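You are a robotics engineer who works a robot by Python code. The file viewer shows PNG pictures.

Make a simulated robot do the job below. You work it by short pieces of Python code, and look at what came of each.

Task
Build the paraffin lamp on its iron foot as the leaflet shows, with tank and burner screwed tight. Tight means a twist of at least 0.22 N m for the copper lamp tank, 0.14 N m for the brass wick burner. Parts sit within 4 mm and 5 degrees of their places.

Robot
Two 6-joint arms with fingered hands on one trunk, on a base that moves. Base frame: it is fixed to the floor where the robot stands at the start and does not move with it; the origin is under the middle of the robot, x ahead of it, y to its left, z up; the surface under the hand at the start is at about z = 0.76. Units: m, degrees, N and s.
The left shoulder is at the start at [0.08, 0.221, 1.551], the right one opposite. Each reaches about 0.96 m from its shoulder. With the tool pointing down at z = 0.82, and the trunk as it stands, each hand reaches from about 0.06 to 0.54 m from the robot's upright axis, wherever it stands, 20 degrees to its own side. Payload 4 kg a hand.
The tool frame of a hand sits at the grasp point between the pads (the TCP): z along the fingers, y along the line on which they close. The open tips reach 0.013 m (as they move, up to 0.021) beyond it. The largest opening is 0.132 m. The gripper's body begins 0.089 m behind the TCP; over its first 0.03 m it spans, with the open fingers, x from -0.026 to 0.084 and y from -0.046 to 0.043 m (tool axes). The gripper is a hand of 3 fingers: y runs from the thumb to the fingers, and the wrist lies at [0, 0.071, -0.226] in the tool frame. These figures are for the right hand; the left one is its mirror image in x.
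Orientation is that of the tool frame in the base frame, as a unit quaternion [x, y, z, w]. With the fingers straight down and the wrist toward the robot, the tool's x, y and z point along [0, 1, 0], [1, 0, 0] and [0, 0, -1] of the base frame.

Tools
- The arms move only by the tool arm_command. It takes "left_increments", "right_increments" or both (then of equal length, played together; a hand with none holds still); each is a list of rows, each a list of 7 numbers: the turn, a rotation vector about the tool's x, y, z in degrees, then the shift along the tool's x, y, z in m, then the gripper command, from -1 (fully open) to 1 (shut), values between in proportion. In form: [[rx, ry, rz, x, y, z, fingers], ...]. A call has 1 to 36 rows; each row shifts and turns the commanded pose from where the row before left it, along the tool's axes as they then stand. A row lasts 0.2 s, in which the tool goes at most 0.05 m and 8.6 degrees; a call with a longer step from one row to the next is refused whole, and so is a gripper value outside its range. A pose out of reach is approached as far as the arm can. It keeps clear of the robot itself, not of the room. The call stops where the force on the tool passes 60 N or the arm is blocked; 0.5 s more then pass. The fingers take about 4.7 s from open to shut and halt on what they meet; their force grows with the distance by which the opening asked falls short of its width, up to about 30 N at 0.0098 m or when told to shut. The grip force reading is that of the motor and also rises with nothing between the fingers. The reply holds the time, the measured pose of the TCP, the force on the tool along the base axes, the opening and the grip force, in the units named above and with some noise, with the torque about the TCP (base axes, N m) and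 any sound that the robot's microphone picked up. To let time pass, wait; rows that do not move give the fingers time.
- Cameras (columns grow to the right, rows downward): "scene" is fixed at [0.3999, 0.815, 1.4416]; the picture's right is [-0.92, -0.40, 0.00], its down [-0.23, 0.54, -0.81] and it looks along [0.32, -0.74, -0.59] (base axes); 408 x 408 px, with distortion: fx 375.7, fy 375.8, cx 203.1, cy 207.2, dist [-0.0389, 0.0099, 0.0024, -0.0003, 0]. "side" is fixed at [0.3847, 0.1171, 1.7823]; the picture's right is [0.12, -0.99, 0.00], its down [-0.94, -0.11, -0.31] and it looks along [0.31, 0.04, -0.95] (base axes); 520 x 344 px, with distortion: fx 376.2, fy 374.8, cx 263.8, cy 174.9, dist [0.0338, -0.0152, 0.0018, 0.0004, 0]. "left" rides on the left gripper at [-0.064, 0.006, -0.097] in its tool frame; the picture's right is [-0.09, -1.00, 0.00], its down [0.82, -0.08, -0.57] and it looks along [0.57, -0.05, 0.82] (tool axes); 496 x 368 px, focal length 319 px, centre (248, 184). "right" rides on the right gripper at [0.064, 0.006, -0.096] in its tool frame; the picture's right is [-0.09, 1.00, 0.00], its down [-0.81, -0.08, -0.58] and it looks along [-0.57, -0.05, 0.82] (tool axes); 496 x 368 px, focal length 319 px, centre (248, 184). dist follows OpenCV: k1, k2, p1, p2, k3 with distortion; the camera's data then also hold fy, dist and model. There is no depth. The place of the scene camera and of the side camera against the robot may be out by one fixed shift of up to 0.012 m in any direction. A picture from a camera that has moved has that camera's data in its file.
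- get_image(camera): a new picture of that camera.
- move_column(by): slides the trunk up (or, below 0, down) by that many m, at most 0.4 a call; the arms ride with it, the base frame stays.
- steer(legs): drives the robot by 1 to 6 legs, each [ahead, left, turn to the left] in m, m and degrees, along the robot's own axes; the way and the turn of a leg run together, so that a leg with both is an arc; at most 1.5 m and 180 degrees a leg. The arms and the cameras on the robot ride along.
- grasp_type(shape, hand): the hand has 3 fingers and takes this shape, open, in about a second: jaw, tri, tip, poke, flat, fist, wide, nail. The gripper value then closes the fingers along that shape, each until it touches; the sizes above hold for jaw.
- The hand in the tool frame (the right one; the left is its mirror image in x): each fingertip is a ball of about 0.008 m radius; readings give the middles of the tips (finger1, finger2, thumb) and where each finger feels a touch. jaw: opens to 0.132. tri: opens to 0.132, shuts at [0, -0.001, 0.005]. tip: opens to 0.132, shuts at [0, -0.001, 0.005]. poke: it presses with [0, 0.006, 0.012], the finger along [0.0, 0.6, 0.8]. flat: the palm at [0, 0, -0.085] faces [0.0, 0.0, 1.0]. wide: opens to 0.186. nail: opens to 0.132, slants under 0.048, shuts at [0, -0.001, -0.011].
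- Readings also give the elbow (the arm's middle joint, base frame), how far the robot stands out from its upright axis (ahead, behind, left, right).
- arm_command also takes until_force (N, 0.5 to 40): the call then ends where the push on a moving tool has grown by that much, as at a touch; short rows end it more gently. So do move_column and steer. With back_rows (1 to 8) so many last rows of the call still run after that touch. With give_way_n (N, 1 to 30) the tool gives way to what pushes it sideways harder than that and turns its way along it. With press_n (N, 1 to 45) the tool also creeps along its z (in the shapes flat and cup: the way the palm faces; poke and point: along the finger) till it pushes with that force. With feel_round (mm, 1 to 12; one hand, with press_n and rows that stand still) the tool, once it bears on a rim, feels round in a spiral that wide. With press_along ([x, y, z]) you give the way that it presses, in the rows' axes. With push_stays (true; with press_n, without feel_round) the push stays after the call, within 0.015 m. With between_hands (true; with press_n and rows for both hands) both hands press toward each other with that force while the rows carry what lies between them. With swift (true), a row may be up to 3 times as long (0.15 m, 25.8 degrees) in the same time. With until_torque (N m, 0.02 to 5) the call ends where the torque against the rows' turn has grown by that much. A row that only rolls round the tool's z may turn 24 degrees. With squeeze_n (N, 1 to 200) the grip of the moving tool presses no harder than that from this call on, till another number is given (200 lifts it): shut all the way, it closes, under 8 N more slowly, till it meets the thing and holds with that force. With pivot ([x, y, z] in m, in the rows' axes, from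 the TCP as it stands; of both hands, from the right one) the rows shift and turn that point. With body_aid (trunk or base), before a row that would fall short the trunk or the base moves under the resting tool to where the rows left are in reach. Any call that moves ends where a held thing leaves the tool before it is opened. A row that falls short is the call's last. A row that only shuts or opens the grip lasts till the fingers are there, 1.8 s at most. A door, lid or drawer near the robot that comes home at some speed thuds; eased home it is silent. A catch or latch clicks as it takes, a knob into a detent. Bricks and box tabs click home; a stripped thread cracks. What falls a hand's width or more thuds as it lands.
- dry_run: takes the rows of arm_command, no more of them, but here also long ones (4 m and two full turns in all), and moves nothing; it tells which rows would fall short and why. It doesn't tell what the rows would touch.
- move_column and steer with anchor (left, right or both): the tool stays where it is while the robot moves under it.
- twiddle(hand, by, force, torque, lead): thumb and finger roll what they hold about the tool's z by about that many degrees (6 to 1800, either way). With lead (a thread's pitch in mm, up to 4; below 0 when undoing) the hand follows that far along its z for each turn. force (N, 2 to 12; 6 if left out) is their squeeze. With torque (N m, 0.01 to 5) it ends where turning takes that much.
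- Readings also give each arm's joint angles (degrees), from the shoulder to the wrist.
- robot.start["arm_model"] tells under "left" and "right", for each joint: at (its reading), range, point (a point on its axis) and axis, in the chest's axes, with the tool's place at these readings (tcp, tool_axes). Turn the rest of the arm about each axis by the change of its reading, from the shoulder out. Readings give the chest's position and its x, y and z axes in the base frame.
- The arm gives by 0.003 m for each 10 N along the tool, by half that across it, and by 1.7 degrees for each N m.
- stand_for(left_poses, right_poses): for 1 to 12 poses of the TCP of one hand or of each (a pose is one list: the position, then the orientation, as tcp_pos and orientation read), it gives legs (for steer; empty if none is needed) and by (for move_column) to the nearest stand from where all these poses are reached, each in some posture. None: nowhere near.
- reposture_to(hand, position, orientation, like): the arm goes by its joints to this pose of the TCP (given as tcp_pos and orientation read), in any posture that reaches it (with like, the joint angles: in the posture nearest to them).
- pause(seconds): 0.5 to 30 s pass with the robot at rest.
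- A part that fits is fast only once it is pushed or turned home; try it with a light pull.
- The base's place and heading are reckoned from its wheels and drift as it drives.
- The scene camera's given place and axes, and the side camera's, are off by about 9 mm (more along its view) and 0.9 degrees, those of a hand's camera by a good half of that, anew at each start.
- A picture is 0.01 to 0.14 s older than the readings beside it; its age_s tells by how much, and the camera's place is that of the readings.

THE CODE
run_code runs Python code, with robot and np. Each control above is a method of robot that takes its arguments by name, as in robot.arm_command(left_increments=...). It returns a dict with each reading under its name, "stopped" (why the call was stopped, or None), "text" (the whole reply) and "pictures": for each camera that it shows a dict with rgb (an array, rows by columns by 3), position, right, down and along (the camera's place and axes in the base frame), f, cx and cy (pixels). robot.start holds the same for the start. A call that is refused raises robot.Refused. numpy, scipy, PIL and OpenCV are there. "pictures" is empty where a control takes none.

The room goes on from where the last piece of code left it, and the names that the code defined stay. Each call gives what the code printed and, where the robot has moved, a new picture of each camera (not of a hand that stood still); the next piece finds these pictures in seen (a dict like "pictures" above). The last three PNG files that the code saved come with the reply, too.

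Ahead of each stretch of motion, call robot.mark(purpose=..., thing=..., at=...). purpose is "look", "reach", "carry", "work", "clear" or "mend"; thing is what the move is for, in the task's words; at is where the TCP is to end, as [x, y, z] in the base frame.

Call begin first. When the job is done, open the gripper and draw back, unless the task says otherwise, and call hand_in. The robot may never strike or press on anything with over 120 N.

Request:
begin()

```text
The code runs in /workdir/runs/start0.
clock: 0.0
left_tcp_pos: [0.7249, 0.2197, 1.0105]
left_orientation: [0.685, 0.685, 0.176, 0.175]
left_ft_force: [0.4, 0.4, 0.1]
left_moment: [0.02, -0.02, 0.01]
left_width: 0.1318
left_grip_force: 0.0
left_shape: jaw
left_fingertips: [[-0.0118, 0.0737, 0.0053], [0.0121, 0.0745, 0.0047], [-0.0002, -0.0748, 0.0037]]
left_joint angles: [0.7, 37.9, 0.0, 51.7, 0.2, -101.1, -0.7]
left_elbow: [0.3422, 0.2226, 1.2779]
right_tcp_pos: [0.6387, -0.1121, 1.0047]
right_orientation: [0.707, 0.707, 0.001, 0.0]
right_ft_force: [0.2, -0.2, 0.2]
right_moment: [0.0, 0.04, 0.0]
right_width: 0.1319
right_grip_force: 0.0
right_shape: jaw
right_fingertips: [[0.0125, 0.0746, 0.0046], [-0.0118, 0.0738, 0.0047], [0.0008, -0.0754, 0.0045]]
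right_joint angles: [-10.5, 52.6, 0.0, 22.5, 7.1, -114.6, 11.2]
right_elbow: [0.3992, -0.1633, 1.3522]
trunk travel left (down, up): [-0.803, 0.037]
robot x, y, heading: [0.0031, 0.0022, 0.1]
stands out: [0.804, 0.291, 0.29, 0.316]
chest position: [-0.0041, -0.0108, 1.5508]
chest axes: [[1.0, 0.0001, 0.0024], [-0.0001, 1.0, 0.0069], [-0.0024, -0.0069, 1.0]]
at 0 s; pictures: scene, right, left, side
```

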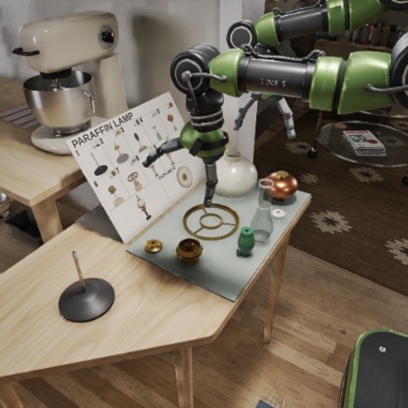

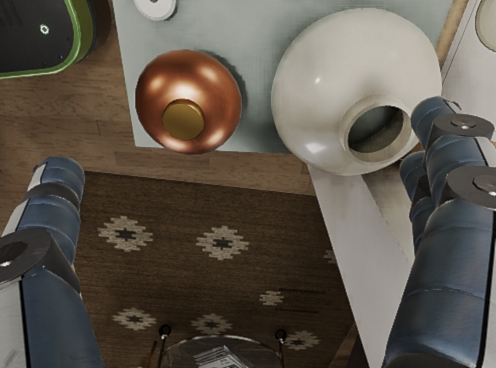

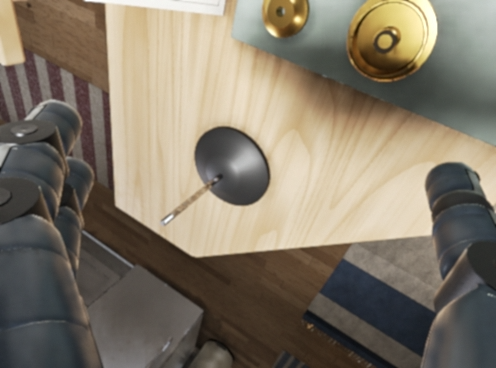

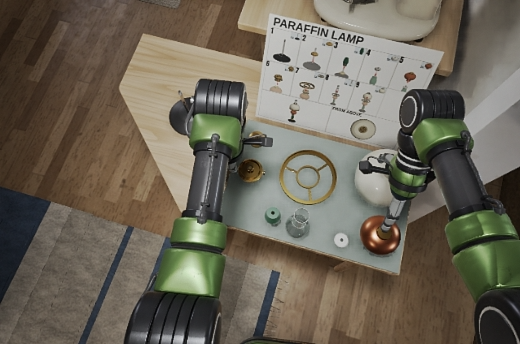

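```python
from PIL import Image
import cv2
P=robot.start['pictures']
print(robot.start.keys())
for k,v in P.items():
    print(k,{a:(b if a!='rgb' else b.shape) for a,b in v.items()})
def crop(img,box,s,name):
    x0,y0,x1,y1=box
    im=Image.fromarray(np.asarray(img).astype(np.uint8)).crop(box).resize((int((x1-x0)*s),int((y1-y0)*s)),Image.LANCZOS)
    im.save(name)
crop(P['side']['rgb'],(245,0,455,160),6,'a.png')
crop(P['scene']['rgb'],(55,80,215,250),6,'b.png')
crop(P['side']['rgb'],(215,115,425,285),6,'c.png')
print(robot.start['arm_model'])
```

```text
dict_keys(['stopped', 'text', 'clock', 'left_tcp_pos', 'left_orientation', 'left_ft_force', 'left_moment', 'left_width', 'left_grip_force', 'left_shape', 'left_fingertips', 'left_joint angles', 'left_elbow', 'right_tcp_pos', 'right_orientation', 'right_ft_force', 'right_moment', 'right_width', 'right_grip_force', 'right_shape', 'right_fingertips', 'right_joint angles', 'right_elbow', 'trunk travel left (down, up)', 'robot x, y, heading', 'stands out', 'chest position', 'chest axes', 'pictures', 'arm_model'])
scene {'position': array([0.3999, 0.815 , 1.4416]), 'right': array([-0.9186, -0.3952,  0.    ]), 'down': array([-0.2325,  0.5405, -0.8086]), 'along': array([ 0.3195, -0.7427, -0.5884]), 'f': 375.7, 'cx': 203.1, 'cy': 207.2, 'fy': 375.8, 'dist': array([-0.0389,  0.0099,  0.0024, -0.0003,  0.    ]), 'model': 'radial', 'age_s': 0.045, 'rgb': (408, 408, 3)}
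right {'position': array([ 0.6431, -0.0494,  1.1011]), 'right': array([ 9.957e-01, -9.250e-02, -1.000e-04]), 'down': array([-0.0756, -0.8155,  0.5738]), 'along': array([-0.0532, -0.5714, -0.819 ]), 'f': 318.6, 'cx': 248.0, 'cy': 184.0, 'age_s': 0.048, 'rgb': (368, 496, 3)}
left {'position': array([0.6845, 0.1568, 1.0997]), 'right': array([-0.8732, -0.0924, -0.4786]), 'down': array([-0.3432,  0.8136,  0.4692]), 'along': array([ 0.346 ,  0.574 , -0.7421]), 'f': 318.6, 'cx': 248.0, 'cy': 184.0, 'age_s': 0.017, 'rgb': (368, 496, 3)}
side {'position': array([0.3847, 0.1171, 1.7823]), 'right': array([ 0.1201, -0.9928,  0.    ]), 'down': array([-0.9426, -0.114 , -0.3138]), 'along': array([ 0.3116,  0.0377, -0.9495]), 'f': 376.2, 'cx': 263.8, 'cy': 174.9, 'fy': 374.8, 'dist': array([ 0.0338, -0.0152,  0.0018,  0.0004,  0.    ]), 'model': 'radial', 'age_s': 0.045, 'rgb': (344, 520, 3)}
{'left': {'at': [0.7, 37.93, 0.0, 51.71, 0.2, -101.06, -0.71], 'range': [[-107.0, 107.0], [-66.0, 124.0], [0.0, 0.0], [2.0, 147.0], [-164.0, 164.0], [-115.0, 115.0], [-172.0, 172.0]], 'point': [[0.0839, 0.2323, 0.1009], [0.0837, 0.2316, -0.0027], [0.1526, 0.2318, -0.0916], [0.3435, 0.2328, -0.2758], [0.4526, 0.2339, -0.3147], [0.6851, 0.2367, -0.3168], [0.6711, 0.2358, -0.3853]], 'axis': [[0.0024, 0.0069, 1.0], [0.0122, -0.9999, 0.0069], [0.0, 0.0, 0.0], [0.0122, -0.9999, 0.0069], [-0.9999, -0.0121, 0.0088], [0.0122, -0.9999, 0.0104], [0.2002, 0.0126, 0.9797]], 'slides': [False, False, False, False, False, False, False], 'tcp': [0.7304, 0.2337, -0.5488], 'tool_axes': [[0.0, 0.9999, -0.0128], [0.8792, 0.0062, 0.4763], [0.4764, -0.0113, -0.8792]]}, 'right': {'at': [-10.46, 52.61, 0.0, 22.51, 7.1, -114.57, 11.23], 'range': [[-107.0, 107.0], [-66.0, 124.0], [0.0, 0.0], [2.0, 147.0], [-164.0, 164.0], [-115.0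, 115.0], [-172.0, 172.0]], 'point': [[0.084, -0.2094, 0.104], [0.0837, -0.2101, 0.0004], [0.1714, -0.1943, -0.0683], [0.3989, -0.1532, -0.1984], [0.4931, -0.1362, -0.2635], [0.714, -0.0958, -0.324], [0.6689, -0.0964, -0.3775]], 'axis': [[-0.0024, -0.0069, -1.0], [0.1816, -0.9833, 0.0064], [0.0, 0.0, 0.0], [0.1816, -0.9833, 0.0064], [0.9498, 0.1738, -0.2602], [0.1487, -0.9824, -0.113], [-0.6452, -0.0098, -0.7639]], 'slides': [False, False, False, False, False, False, False], 'tcp': [0.6426, -0.0987, -0.5494], 'tool_axes': [[0.0001, 0.9999, -0.0129], [1.0, -0.0001, -0.0032], [-0.0032, -0.0129, -0.9999]]}}
at 0 s; pictures: a.png, b.png, c.png
```

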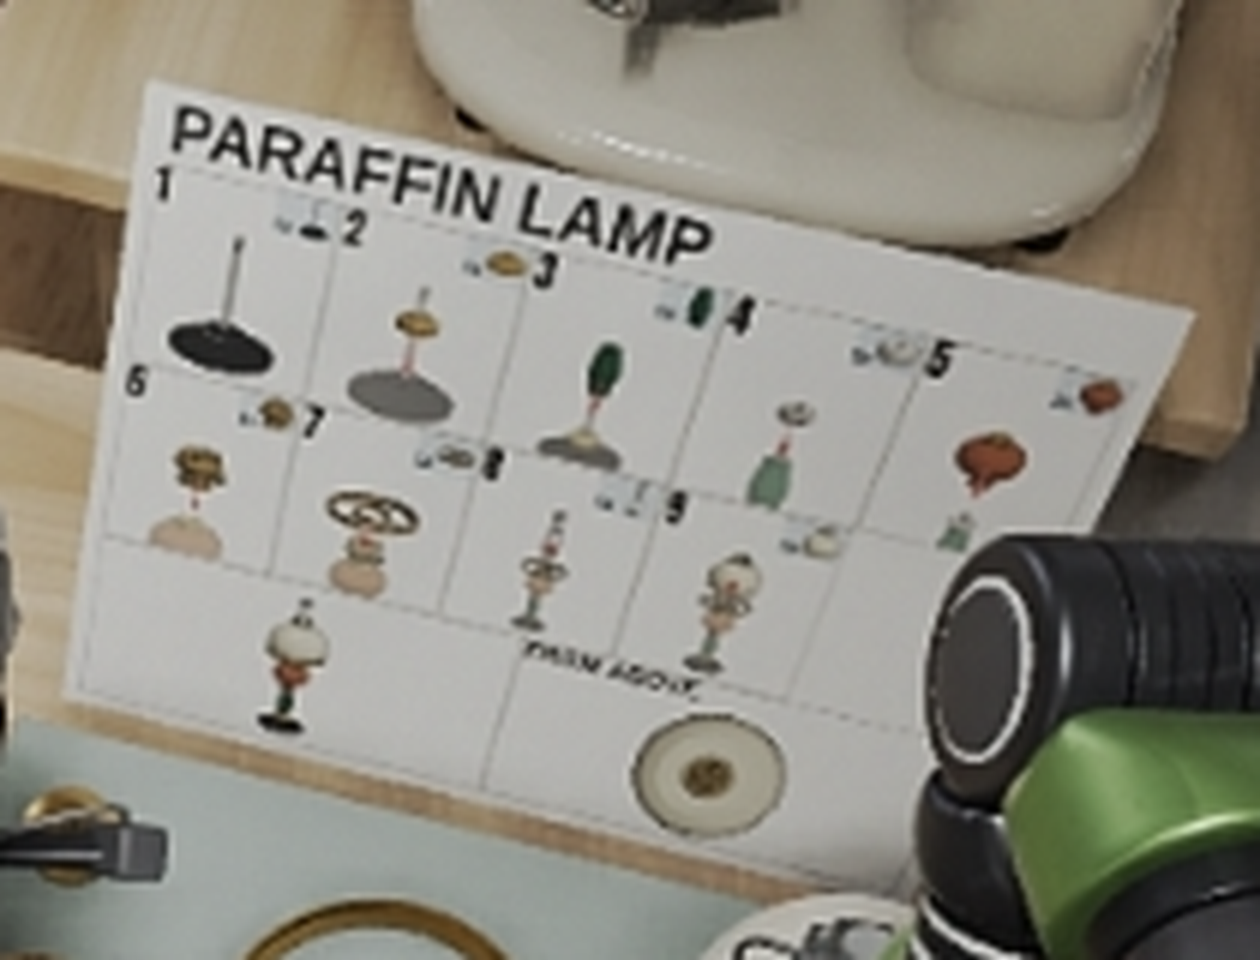

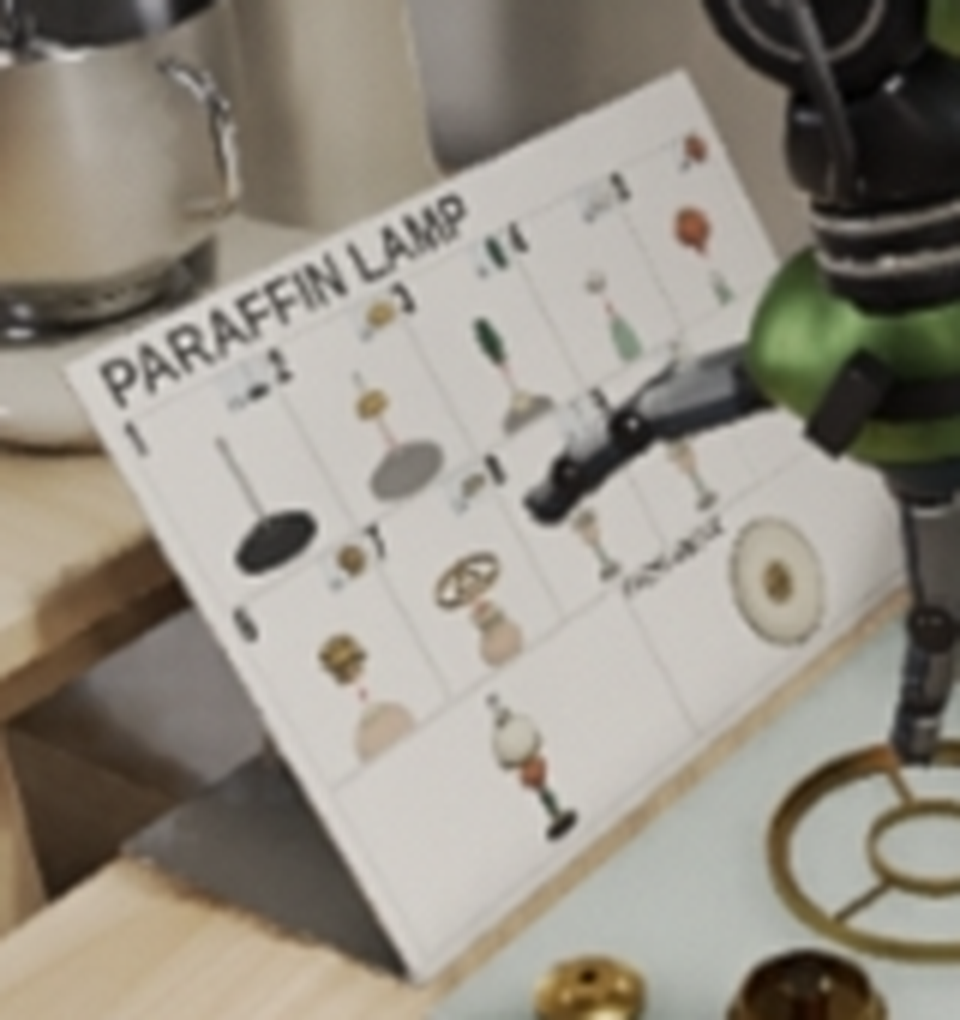

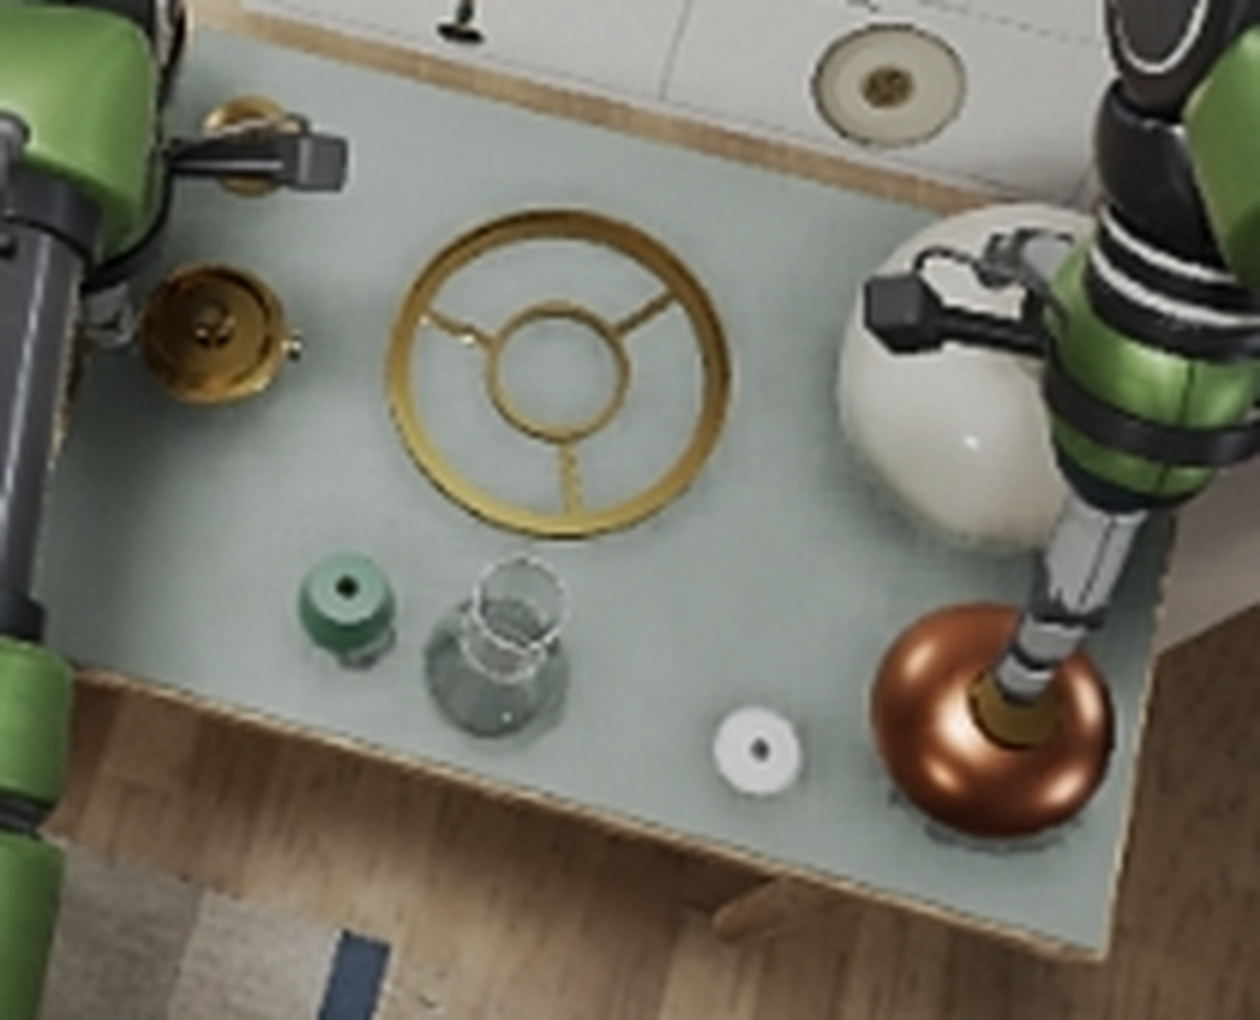

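```python
def grab(cam,n=6):
    acc=None
    for i in range(n):
        r=robot.get_image(camera=cam)
        p=r['pictures'][cam]
        a=p['rgb'].astype(np.float32)
        acc=a if acc is None else acc+a
    p=dict(p); p['rgb']=(acc/n+0.5).clip(0,255).astype(np.uint8)
    return p
r=robot.get_image(camera='scene'); print(r.keys()); print(r['text'])
S0={c:grab(c,8) for c in ['scene','side','left','right']}
crop(S0['scene']['rgb'],(130,140,320,310),6,'a.png')
crop(S0['left']['rgb'],(140,0,460,260),4,'b.png')
crop(S0['right']['rgb'],(110,0,460,200),4,'c.png')
print(robot.get_image(camera='scene').get('clock'))
```

```text
dict_keys(['stopped', 'text', 'taken', 'pictures'])
taken
None
at 0 s; pictures: a.png, b.png, c.png
```

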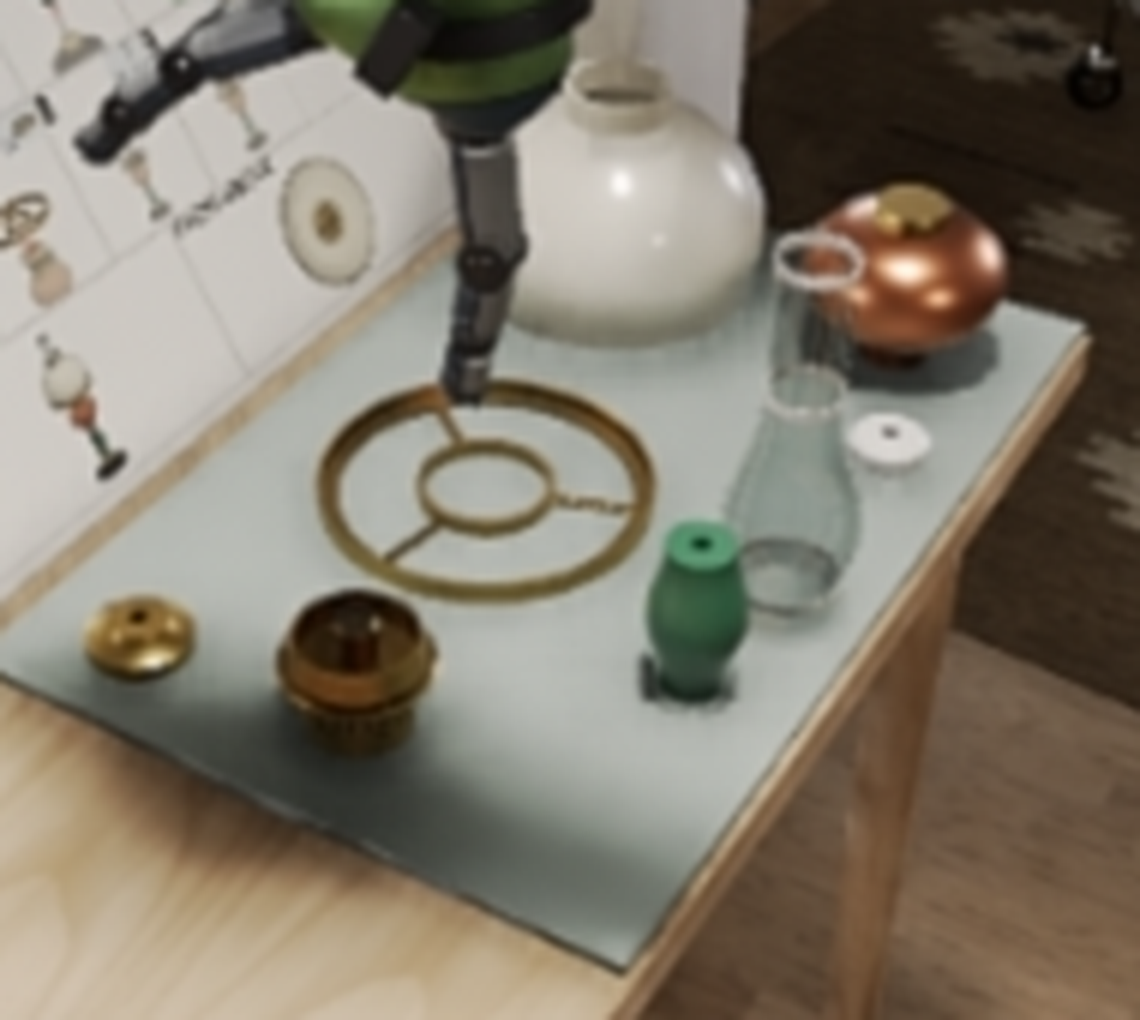

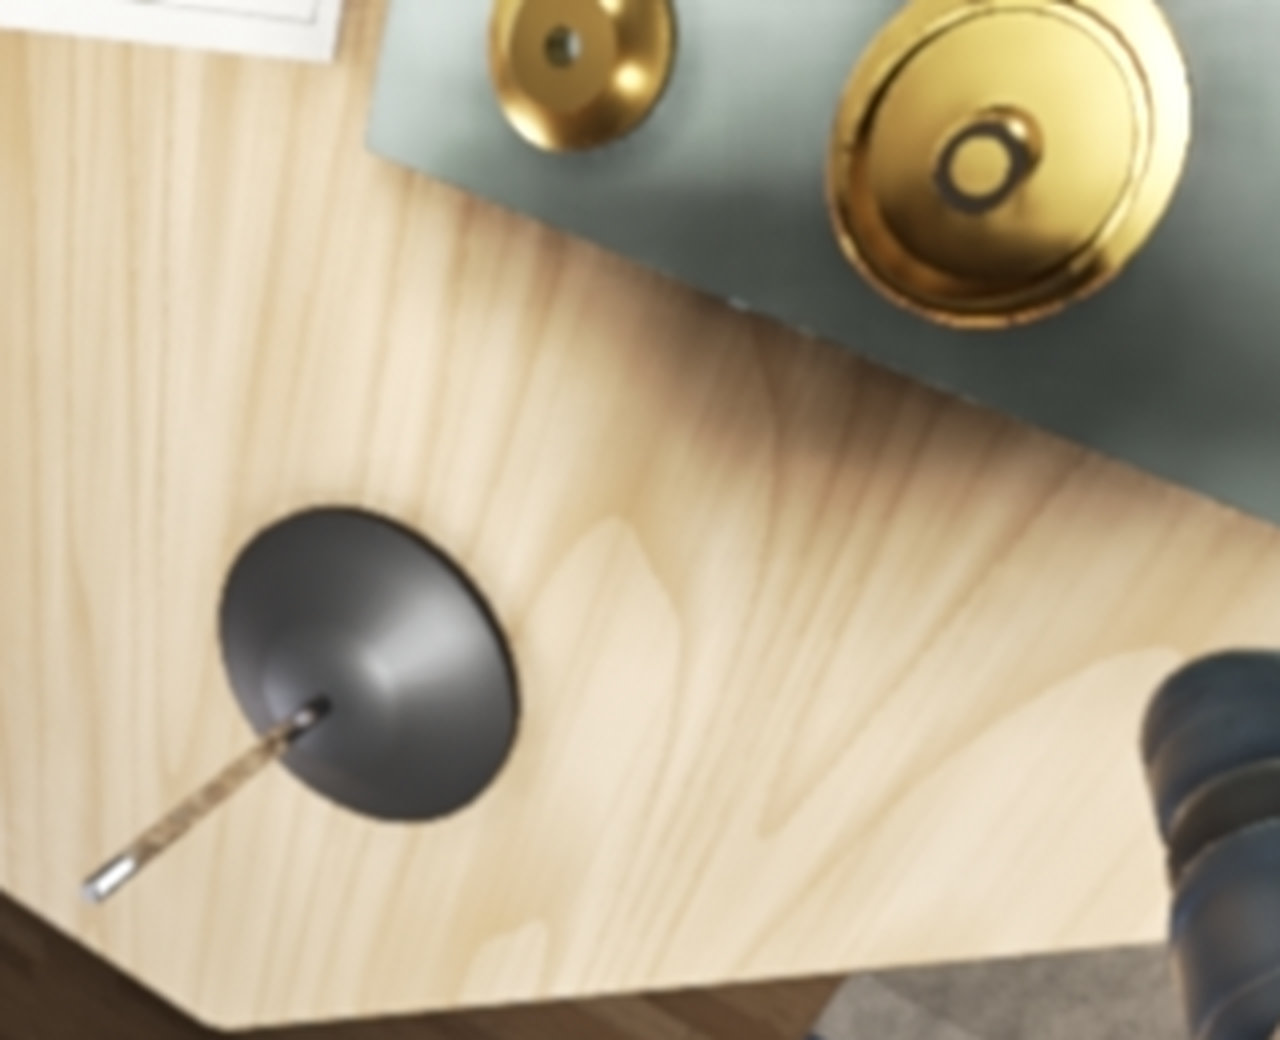

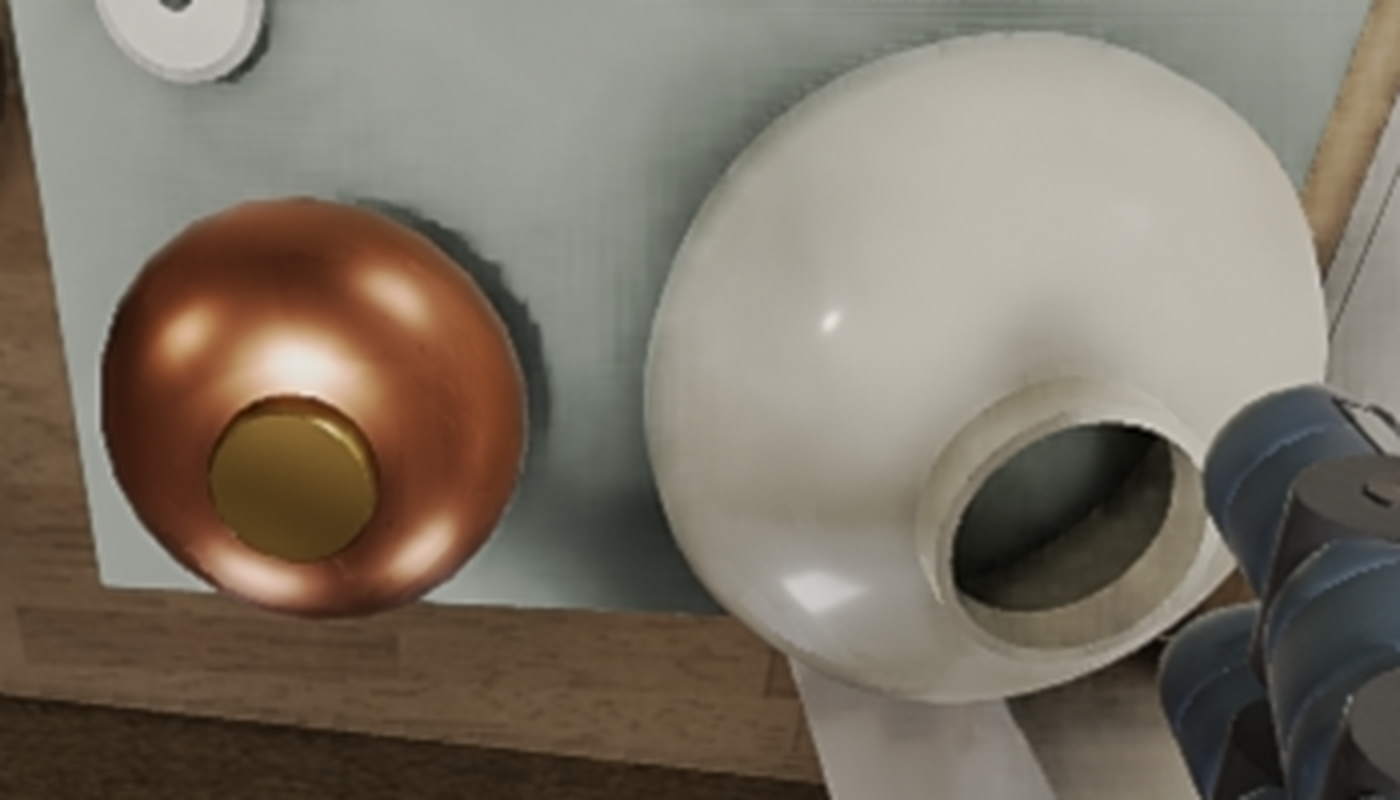

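```python
from scipy.spatial.transform import Rotation as Rot
from scipy.optimize import least_squares
def camR(c): 
    R=np.array([c['right'],c['down'],c['along']],float)
    u,s,vt=np.linalg.svd(R); return u@vt
def Kof(c): return np.array([[c['f'],0,c['cx']],[0,c.get('fy',c['f']),c['cy']],[0,0,1.]])
def proj(c,X):
    X=np.atleast_2d(np.asarray(X,float)); q=(X-np.asarray(c['position']))@camR(c).T
    x=q[:,0]/q[:,2]; y=q[:,1]/q[:,2]
    d=c.get('dist')
    if d is not None:
        k1,k2,p1,p2,k3=d; r2=x*x+y*y; f=1+k1*r2+k2*r2*r2+k3*r2**3
        x,y=x*f+2*p1*x*y+p2*(r2+2*x*x), y*f+p1*(r2+2*y*y)+2*p2*x*y
    return np.stack([c['f']*x+c['cx'],c.get('fy',c['f'])*y+c['cy']],1)
def ray(c,uv):
    d=c.get('dist'); d=np.zeros(5) if d is None else np.asarray(d,float)
    p=cv2.undistortPoints(np.array([[uv]],float),Kof(c),d)[0,0]
    v=camR(c).T@np.array([p[0],p[1],1.]); return np.asarray(c['position'],float),v/np.linalg.norm(v)
def onz(c,uv,z):
    o,v=ray(c,uv); return o+v*(z-o[2])/v[2]
def tri(*obs):
    A=np.zeros((3,3));b=np.zeros(3)
    for c,uv in obs:
        o,v=ray(c,uv); M=np.eye(3)-np.outer(v,v); A+=M;b+=M@o
    X=np.linalg.solve(A,b)
    return X,[np.round(proj(c,X)[0]-uv,1) for c,uv in obs]
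from PIL import ImageDraw
def gcrop(c,box,s,name,pts=None,step=10,curves=None):
    x0,y0,x1,y1=box
    im=Image.fromarray(c['rgb']).crop(box).resize((int((x1-x0)*s),int((y1-y0)*s)),Image.BICUBIC)
    d=ImageDraw.Draw(im)
    if step:
        for x in range((x0//step+1)*step,x1,step):
            X=(x-x0)*s; d.line([(X,0),(X,8)],fill=(255,0,0)); d.text((X+2,8),str(x),fill=(255,0,0))
        for y in range((y0//step+1)*step,y1,step):
            Y=(y-y0)*s; d.line([(0,Y),(8,Y)],fill=(255,0,0)); d.text((10,Y-5),str(y),fill=(255,0,0))
    if pts is not None:
        for u,v in proj(c,pts):
            X=(u-x0)*s;Y=(v-y0)*s; d.ellipse([X-2,Y-2,X+2,Y+2],fill=(255,0,255))
    if curves is not None:
        for cv in curves:
            uv=proj(c,cv); d.line([((u-x0)*s,(v-y0)*s) for u,v in uv],fill=(0,255,255),width=1)
    im.save(name); return im
np.set_printoptions(precision=4,suppress=True)
sc,sd,lf,rt=[S0[k] for k in ['scene','side','left','right']]
def A(p): return (130+p[0]/6,140+p[1]/6)   # scene crop
def C(p): return (215+p[0]/6,115+p[1]/6)   # side crop
def B(p): return (140+p[0]/4,p[1]/4)
def D(p): return (110+p[0]/4,p[1]/4)
print('green top',tri((sc,A((702,543))),(sd,C((347,586)))))
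print('white top',tri((sc,A((889,432))),(sd,C((760,748)))))
print('white top',tri((sc,A((889,432))),(sd,C((760,748))),(rt,D((175,-2)))))
print('chim top',tri((sc,A((818,258))),(sd,C((522,601)))))
print('ring',tri((sc,A((486,487))),(sd,C((558,373)))))
print('burner top',tri((sc,A((355,622))),(sd,C((211,320)))))
print('burner top',tri((sc,A((355,622))),(lf,B((978,167)))))
print('burner top',tri((sd,C((211,320))),(lf,B((978,167)))))
print('cap',tri((sc,A((138,616))),(lf,B((562,46)))))
print('tank top',tri((sc,A((913,205))),(rt,D((292,487)))))
print('shade top',tri((sc,A((619,82))),(rt,D((1078,535)))))
print('mat corner',tri((sc,A((1086,328))),(sd,C((1105,950))),(rt,D((103,584)))))
print('mat corner2',tri((sc,A((-20,660))),(lf,B((368,148)))))
gcrop(sc,(45,235,135,335),10,'a.png')
gcrop(sd,(160,75,270,195),8,'b.png')
```

```text
green top (array([0.5872, 0.119 , 0.8541]), [array([-2. , -0.8]), array([-0.1,  2. ])])
white top (array([ 0.5497, -0.0667,  0.7947]), [array([-2.1, -0.7]), array([-0.1,  2.4])])
white top (array([ 0.5539, -0.0697,  0.7883]), [array([-3.5,  0.1]), array([0.6, 1.3]), array([-7.4,  1.9])])
chim top (array([0.5664, 0.0539, 0.959 ]), [array([-1.8, -0.7]), array([-0.1,  2.1])])
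ring (array([0.7166, 0.0329, 0.7809]), [array([-1.5, -0.7]), array([0. , 1.7])])
burner top (array([0.7081, 0.193 , 0.8284]), [array([-1.3, -0.6]), array([0. , 1.3])])
burner top (array([0.709 , 0.1952, 0.8291]), [array([-2. , -0.3]), array([ 7.5, -1.2])])
burner top (array([0.7137, 0.1957, 0.8247]), [array([-0.6, -0.3]), array([ 1.6, -2.5])])
cap (array([0.8114, 0.1925, 0.7946]), [array([-0.8, -0.4]), array([ 2.4, -0.2])])
tank top (array([ 0.5714, -0.1559,  0.8613]), [array([-3.2,  1.1]), array([-10. ,   6.9])])
shade top (array([ 0.72  , -0.1533,  0.9045]), [array([-0.9, -0.4]), array([-4.5,  0.3])])
mat corner (array([ 0.4864, -0.2219,  0.7696]), [array([-4.2,  0.9]), array([-0.6,  2.1]), array([-5.7,  6.2])])
mat corner2 (array([0.872 , 0.2268, 0.776 ]), [array([-0.7, -0.4]), array([ 1.9, -0. ])])
at 0 s; pictures: a.png, b.png
```

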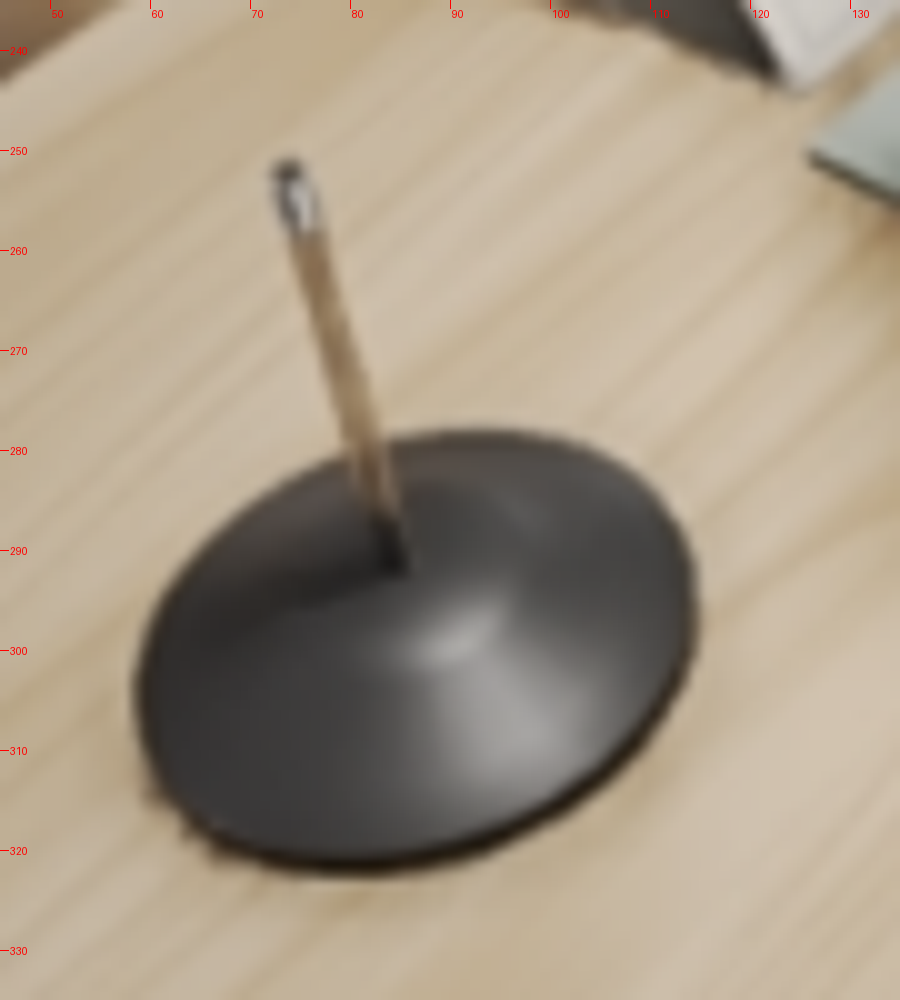

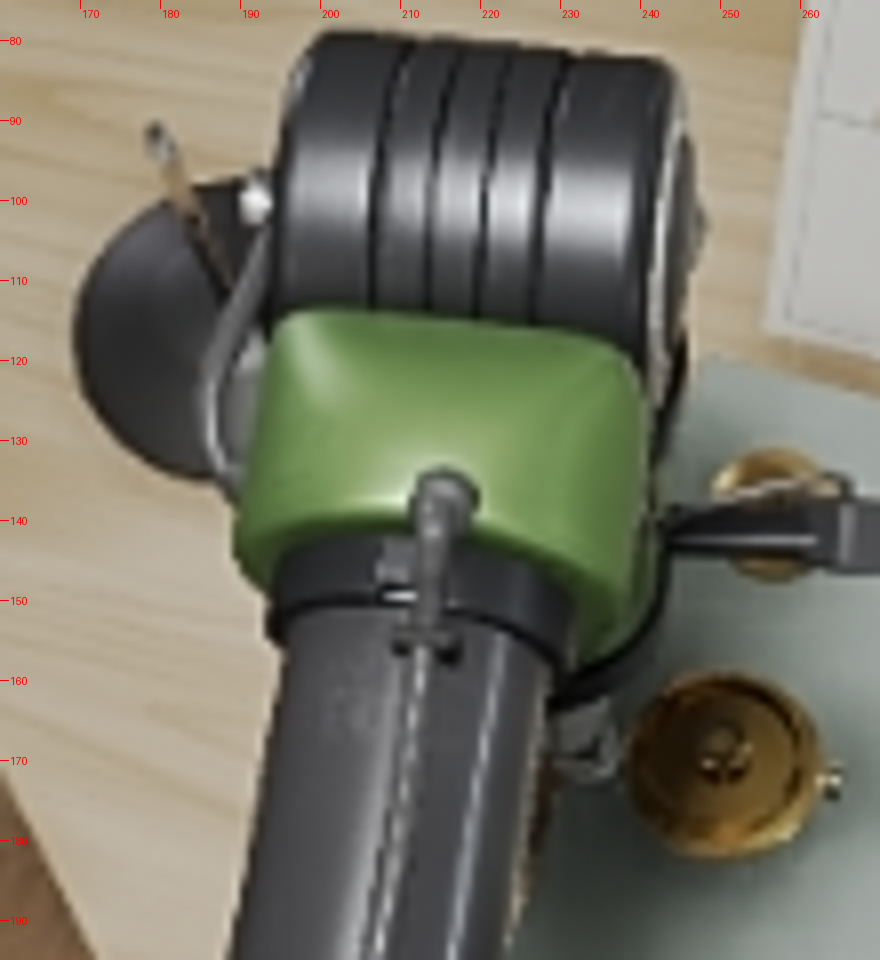

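```python
gcrop(sc,(0,0,408,408),3,'a.png',step=20)
gcrop(sd,(0,0,520,344),3,'b.png',step=20)
gcrop(lf,(0,0,496,368),3,'c.png',step=20)
print('rod top',tri((sc,(73.8,252)),(sd,(179.3,91.3)),(lf,B((90,893)))))
print('rod base',tri((sc,(84,291.3)),(lf,B((323,706)))))
```

```text
rod top (array([0.8712, 0.3975, 0.9113]), [array([-0.4,  0.6]), array([0.7, 1.2]), array([-3. ,  1.1])])
rod base (array([0.8694, 0.3985, 0.7943]), [array([0.3, 0.2]), array([-0.7,  0. ])])
at 0 s; pictures: a.png, b.png, c.png
```

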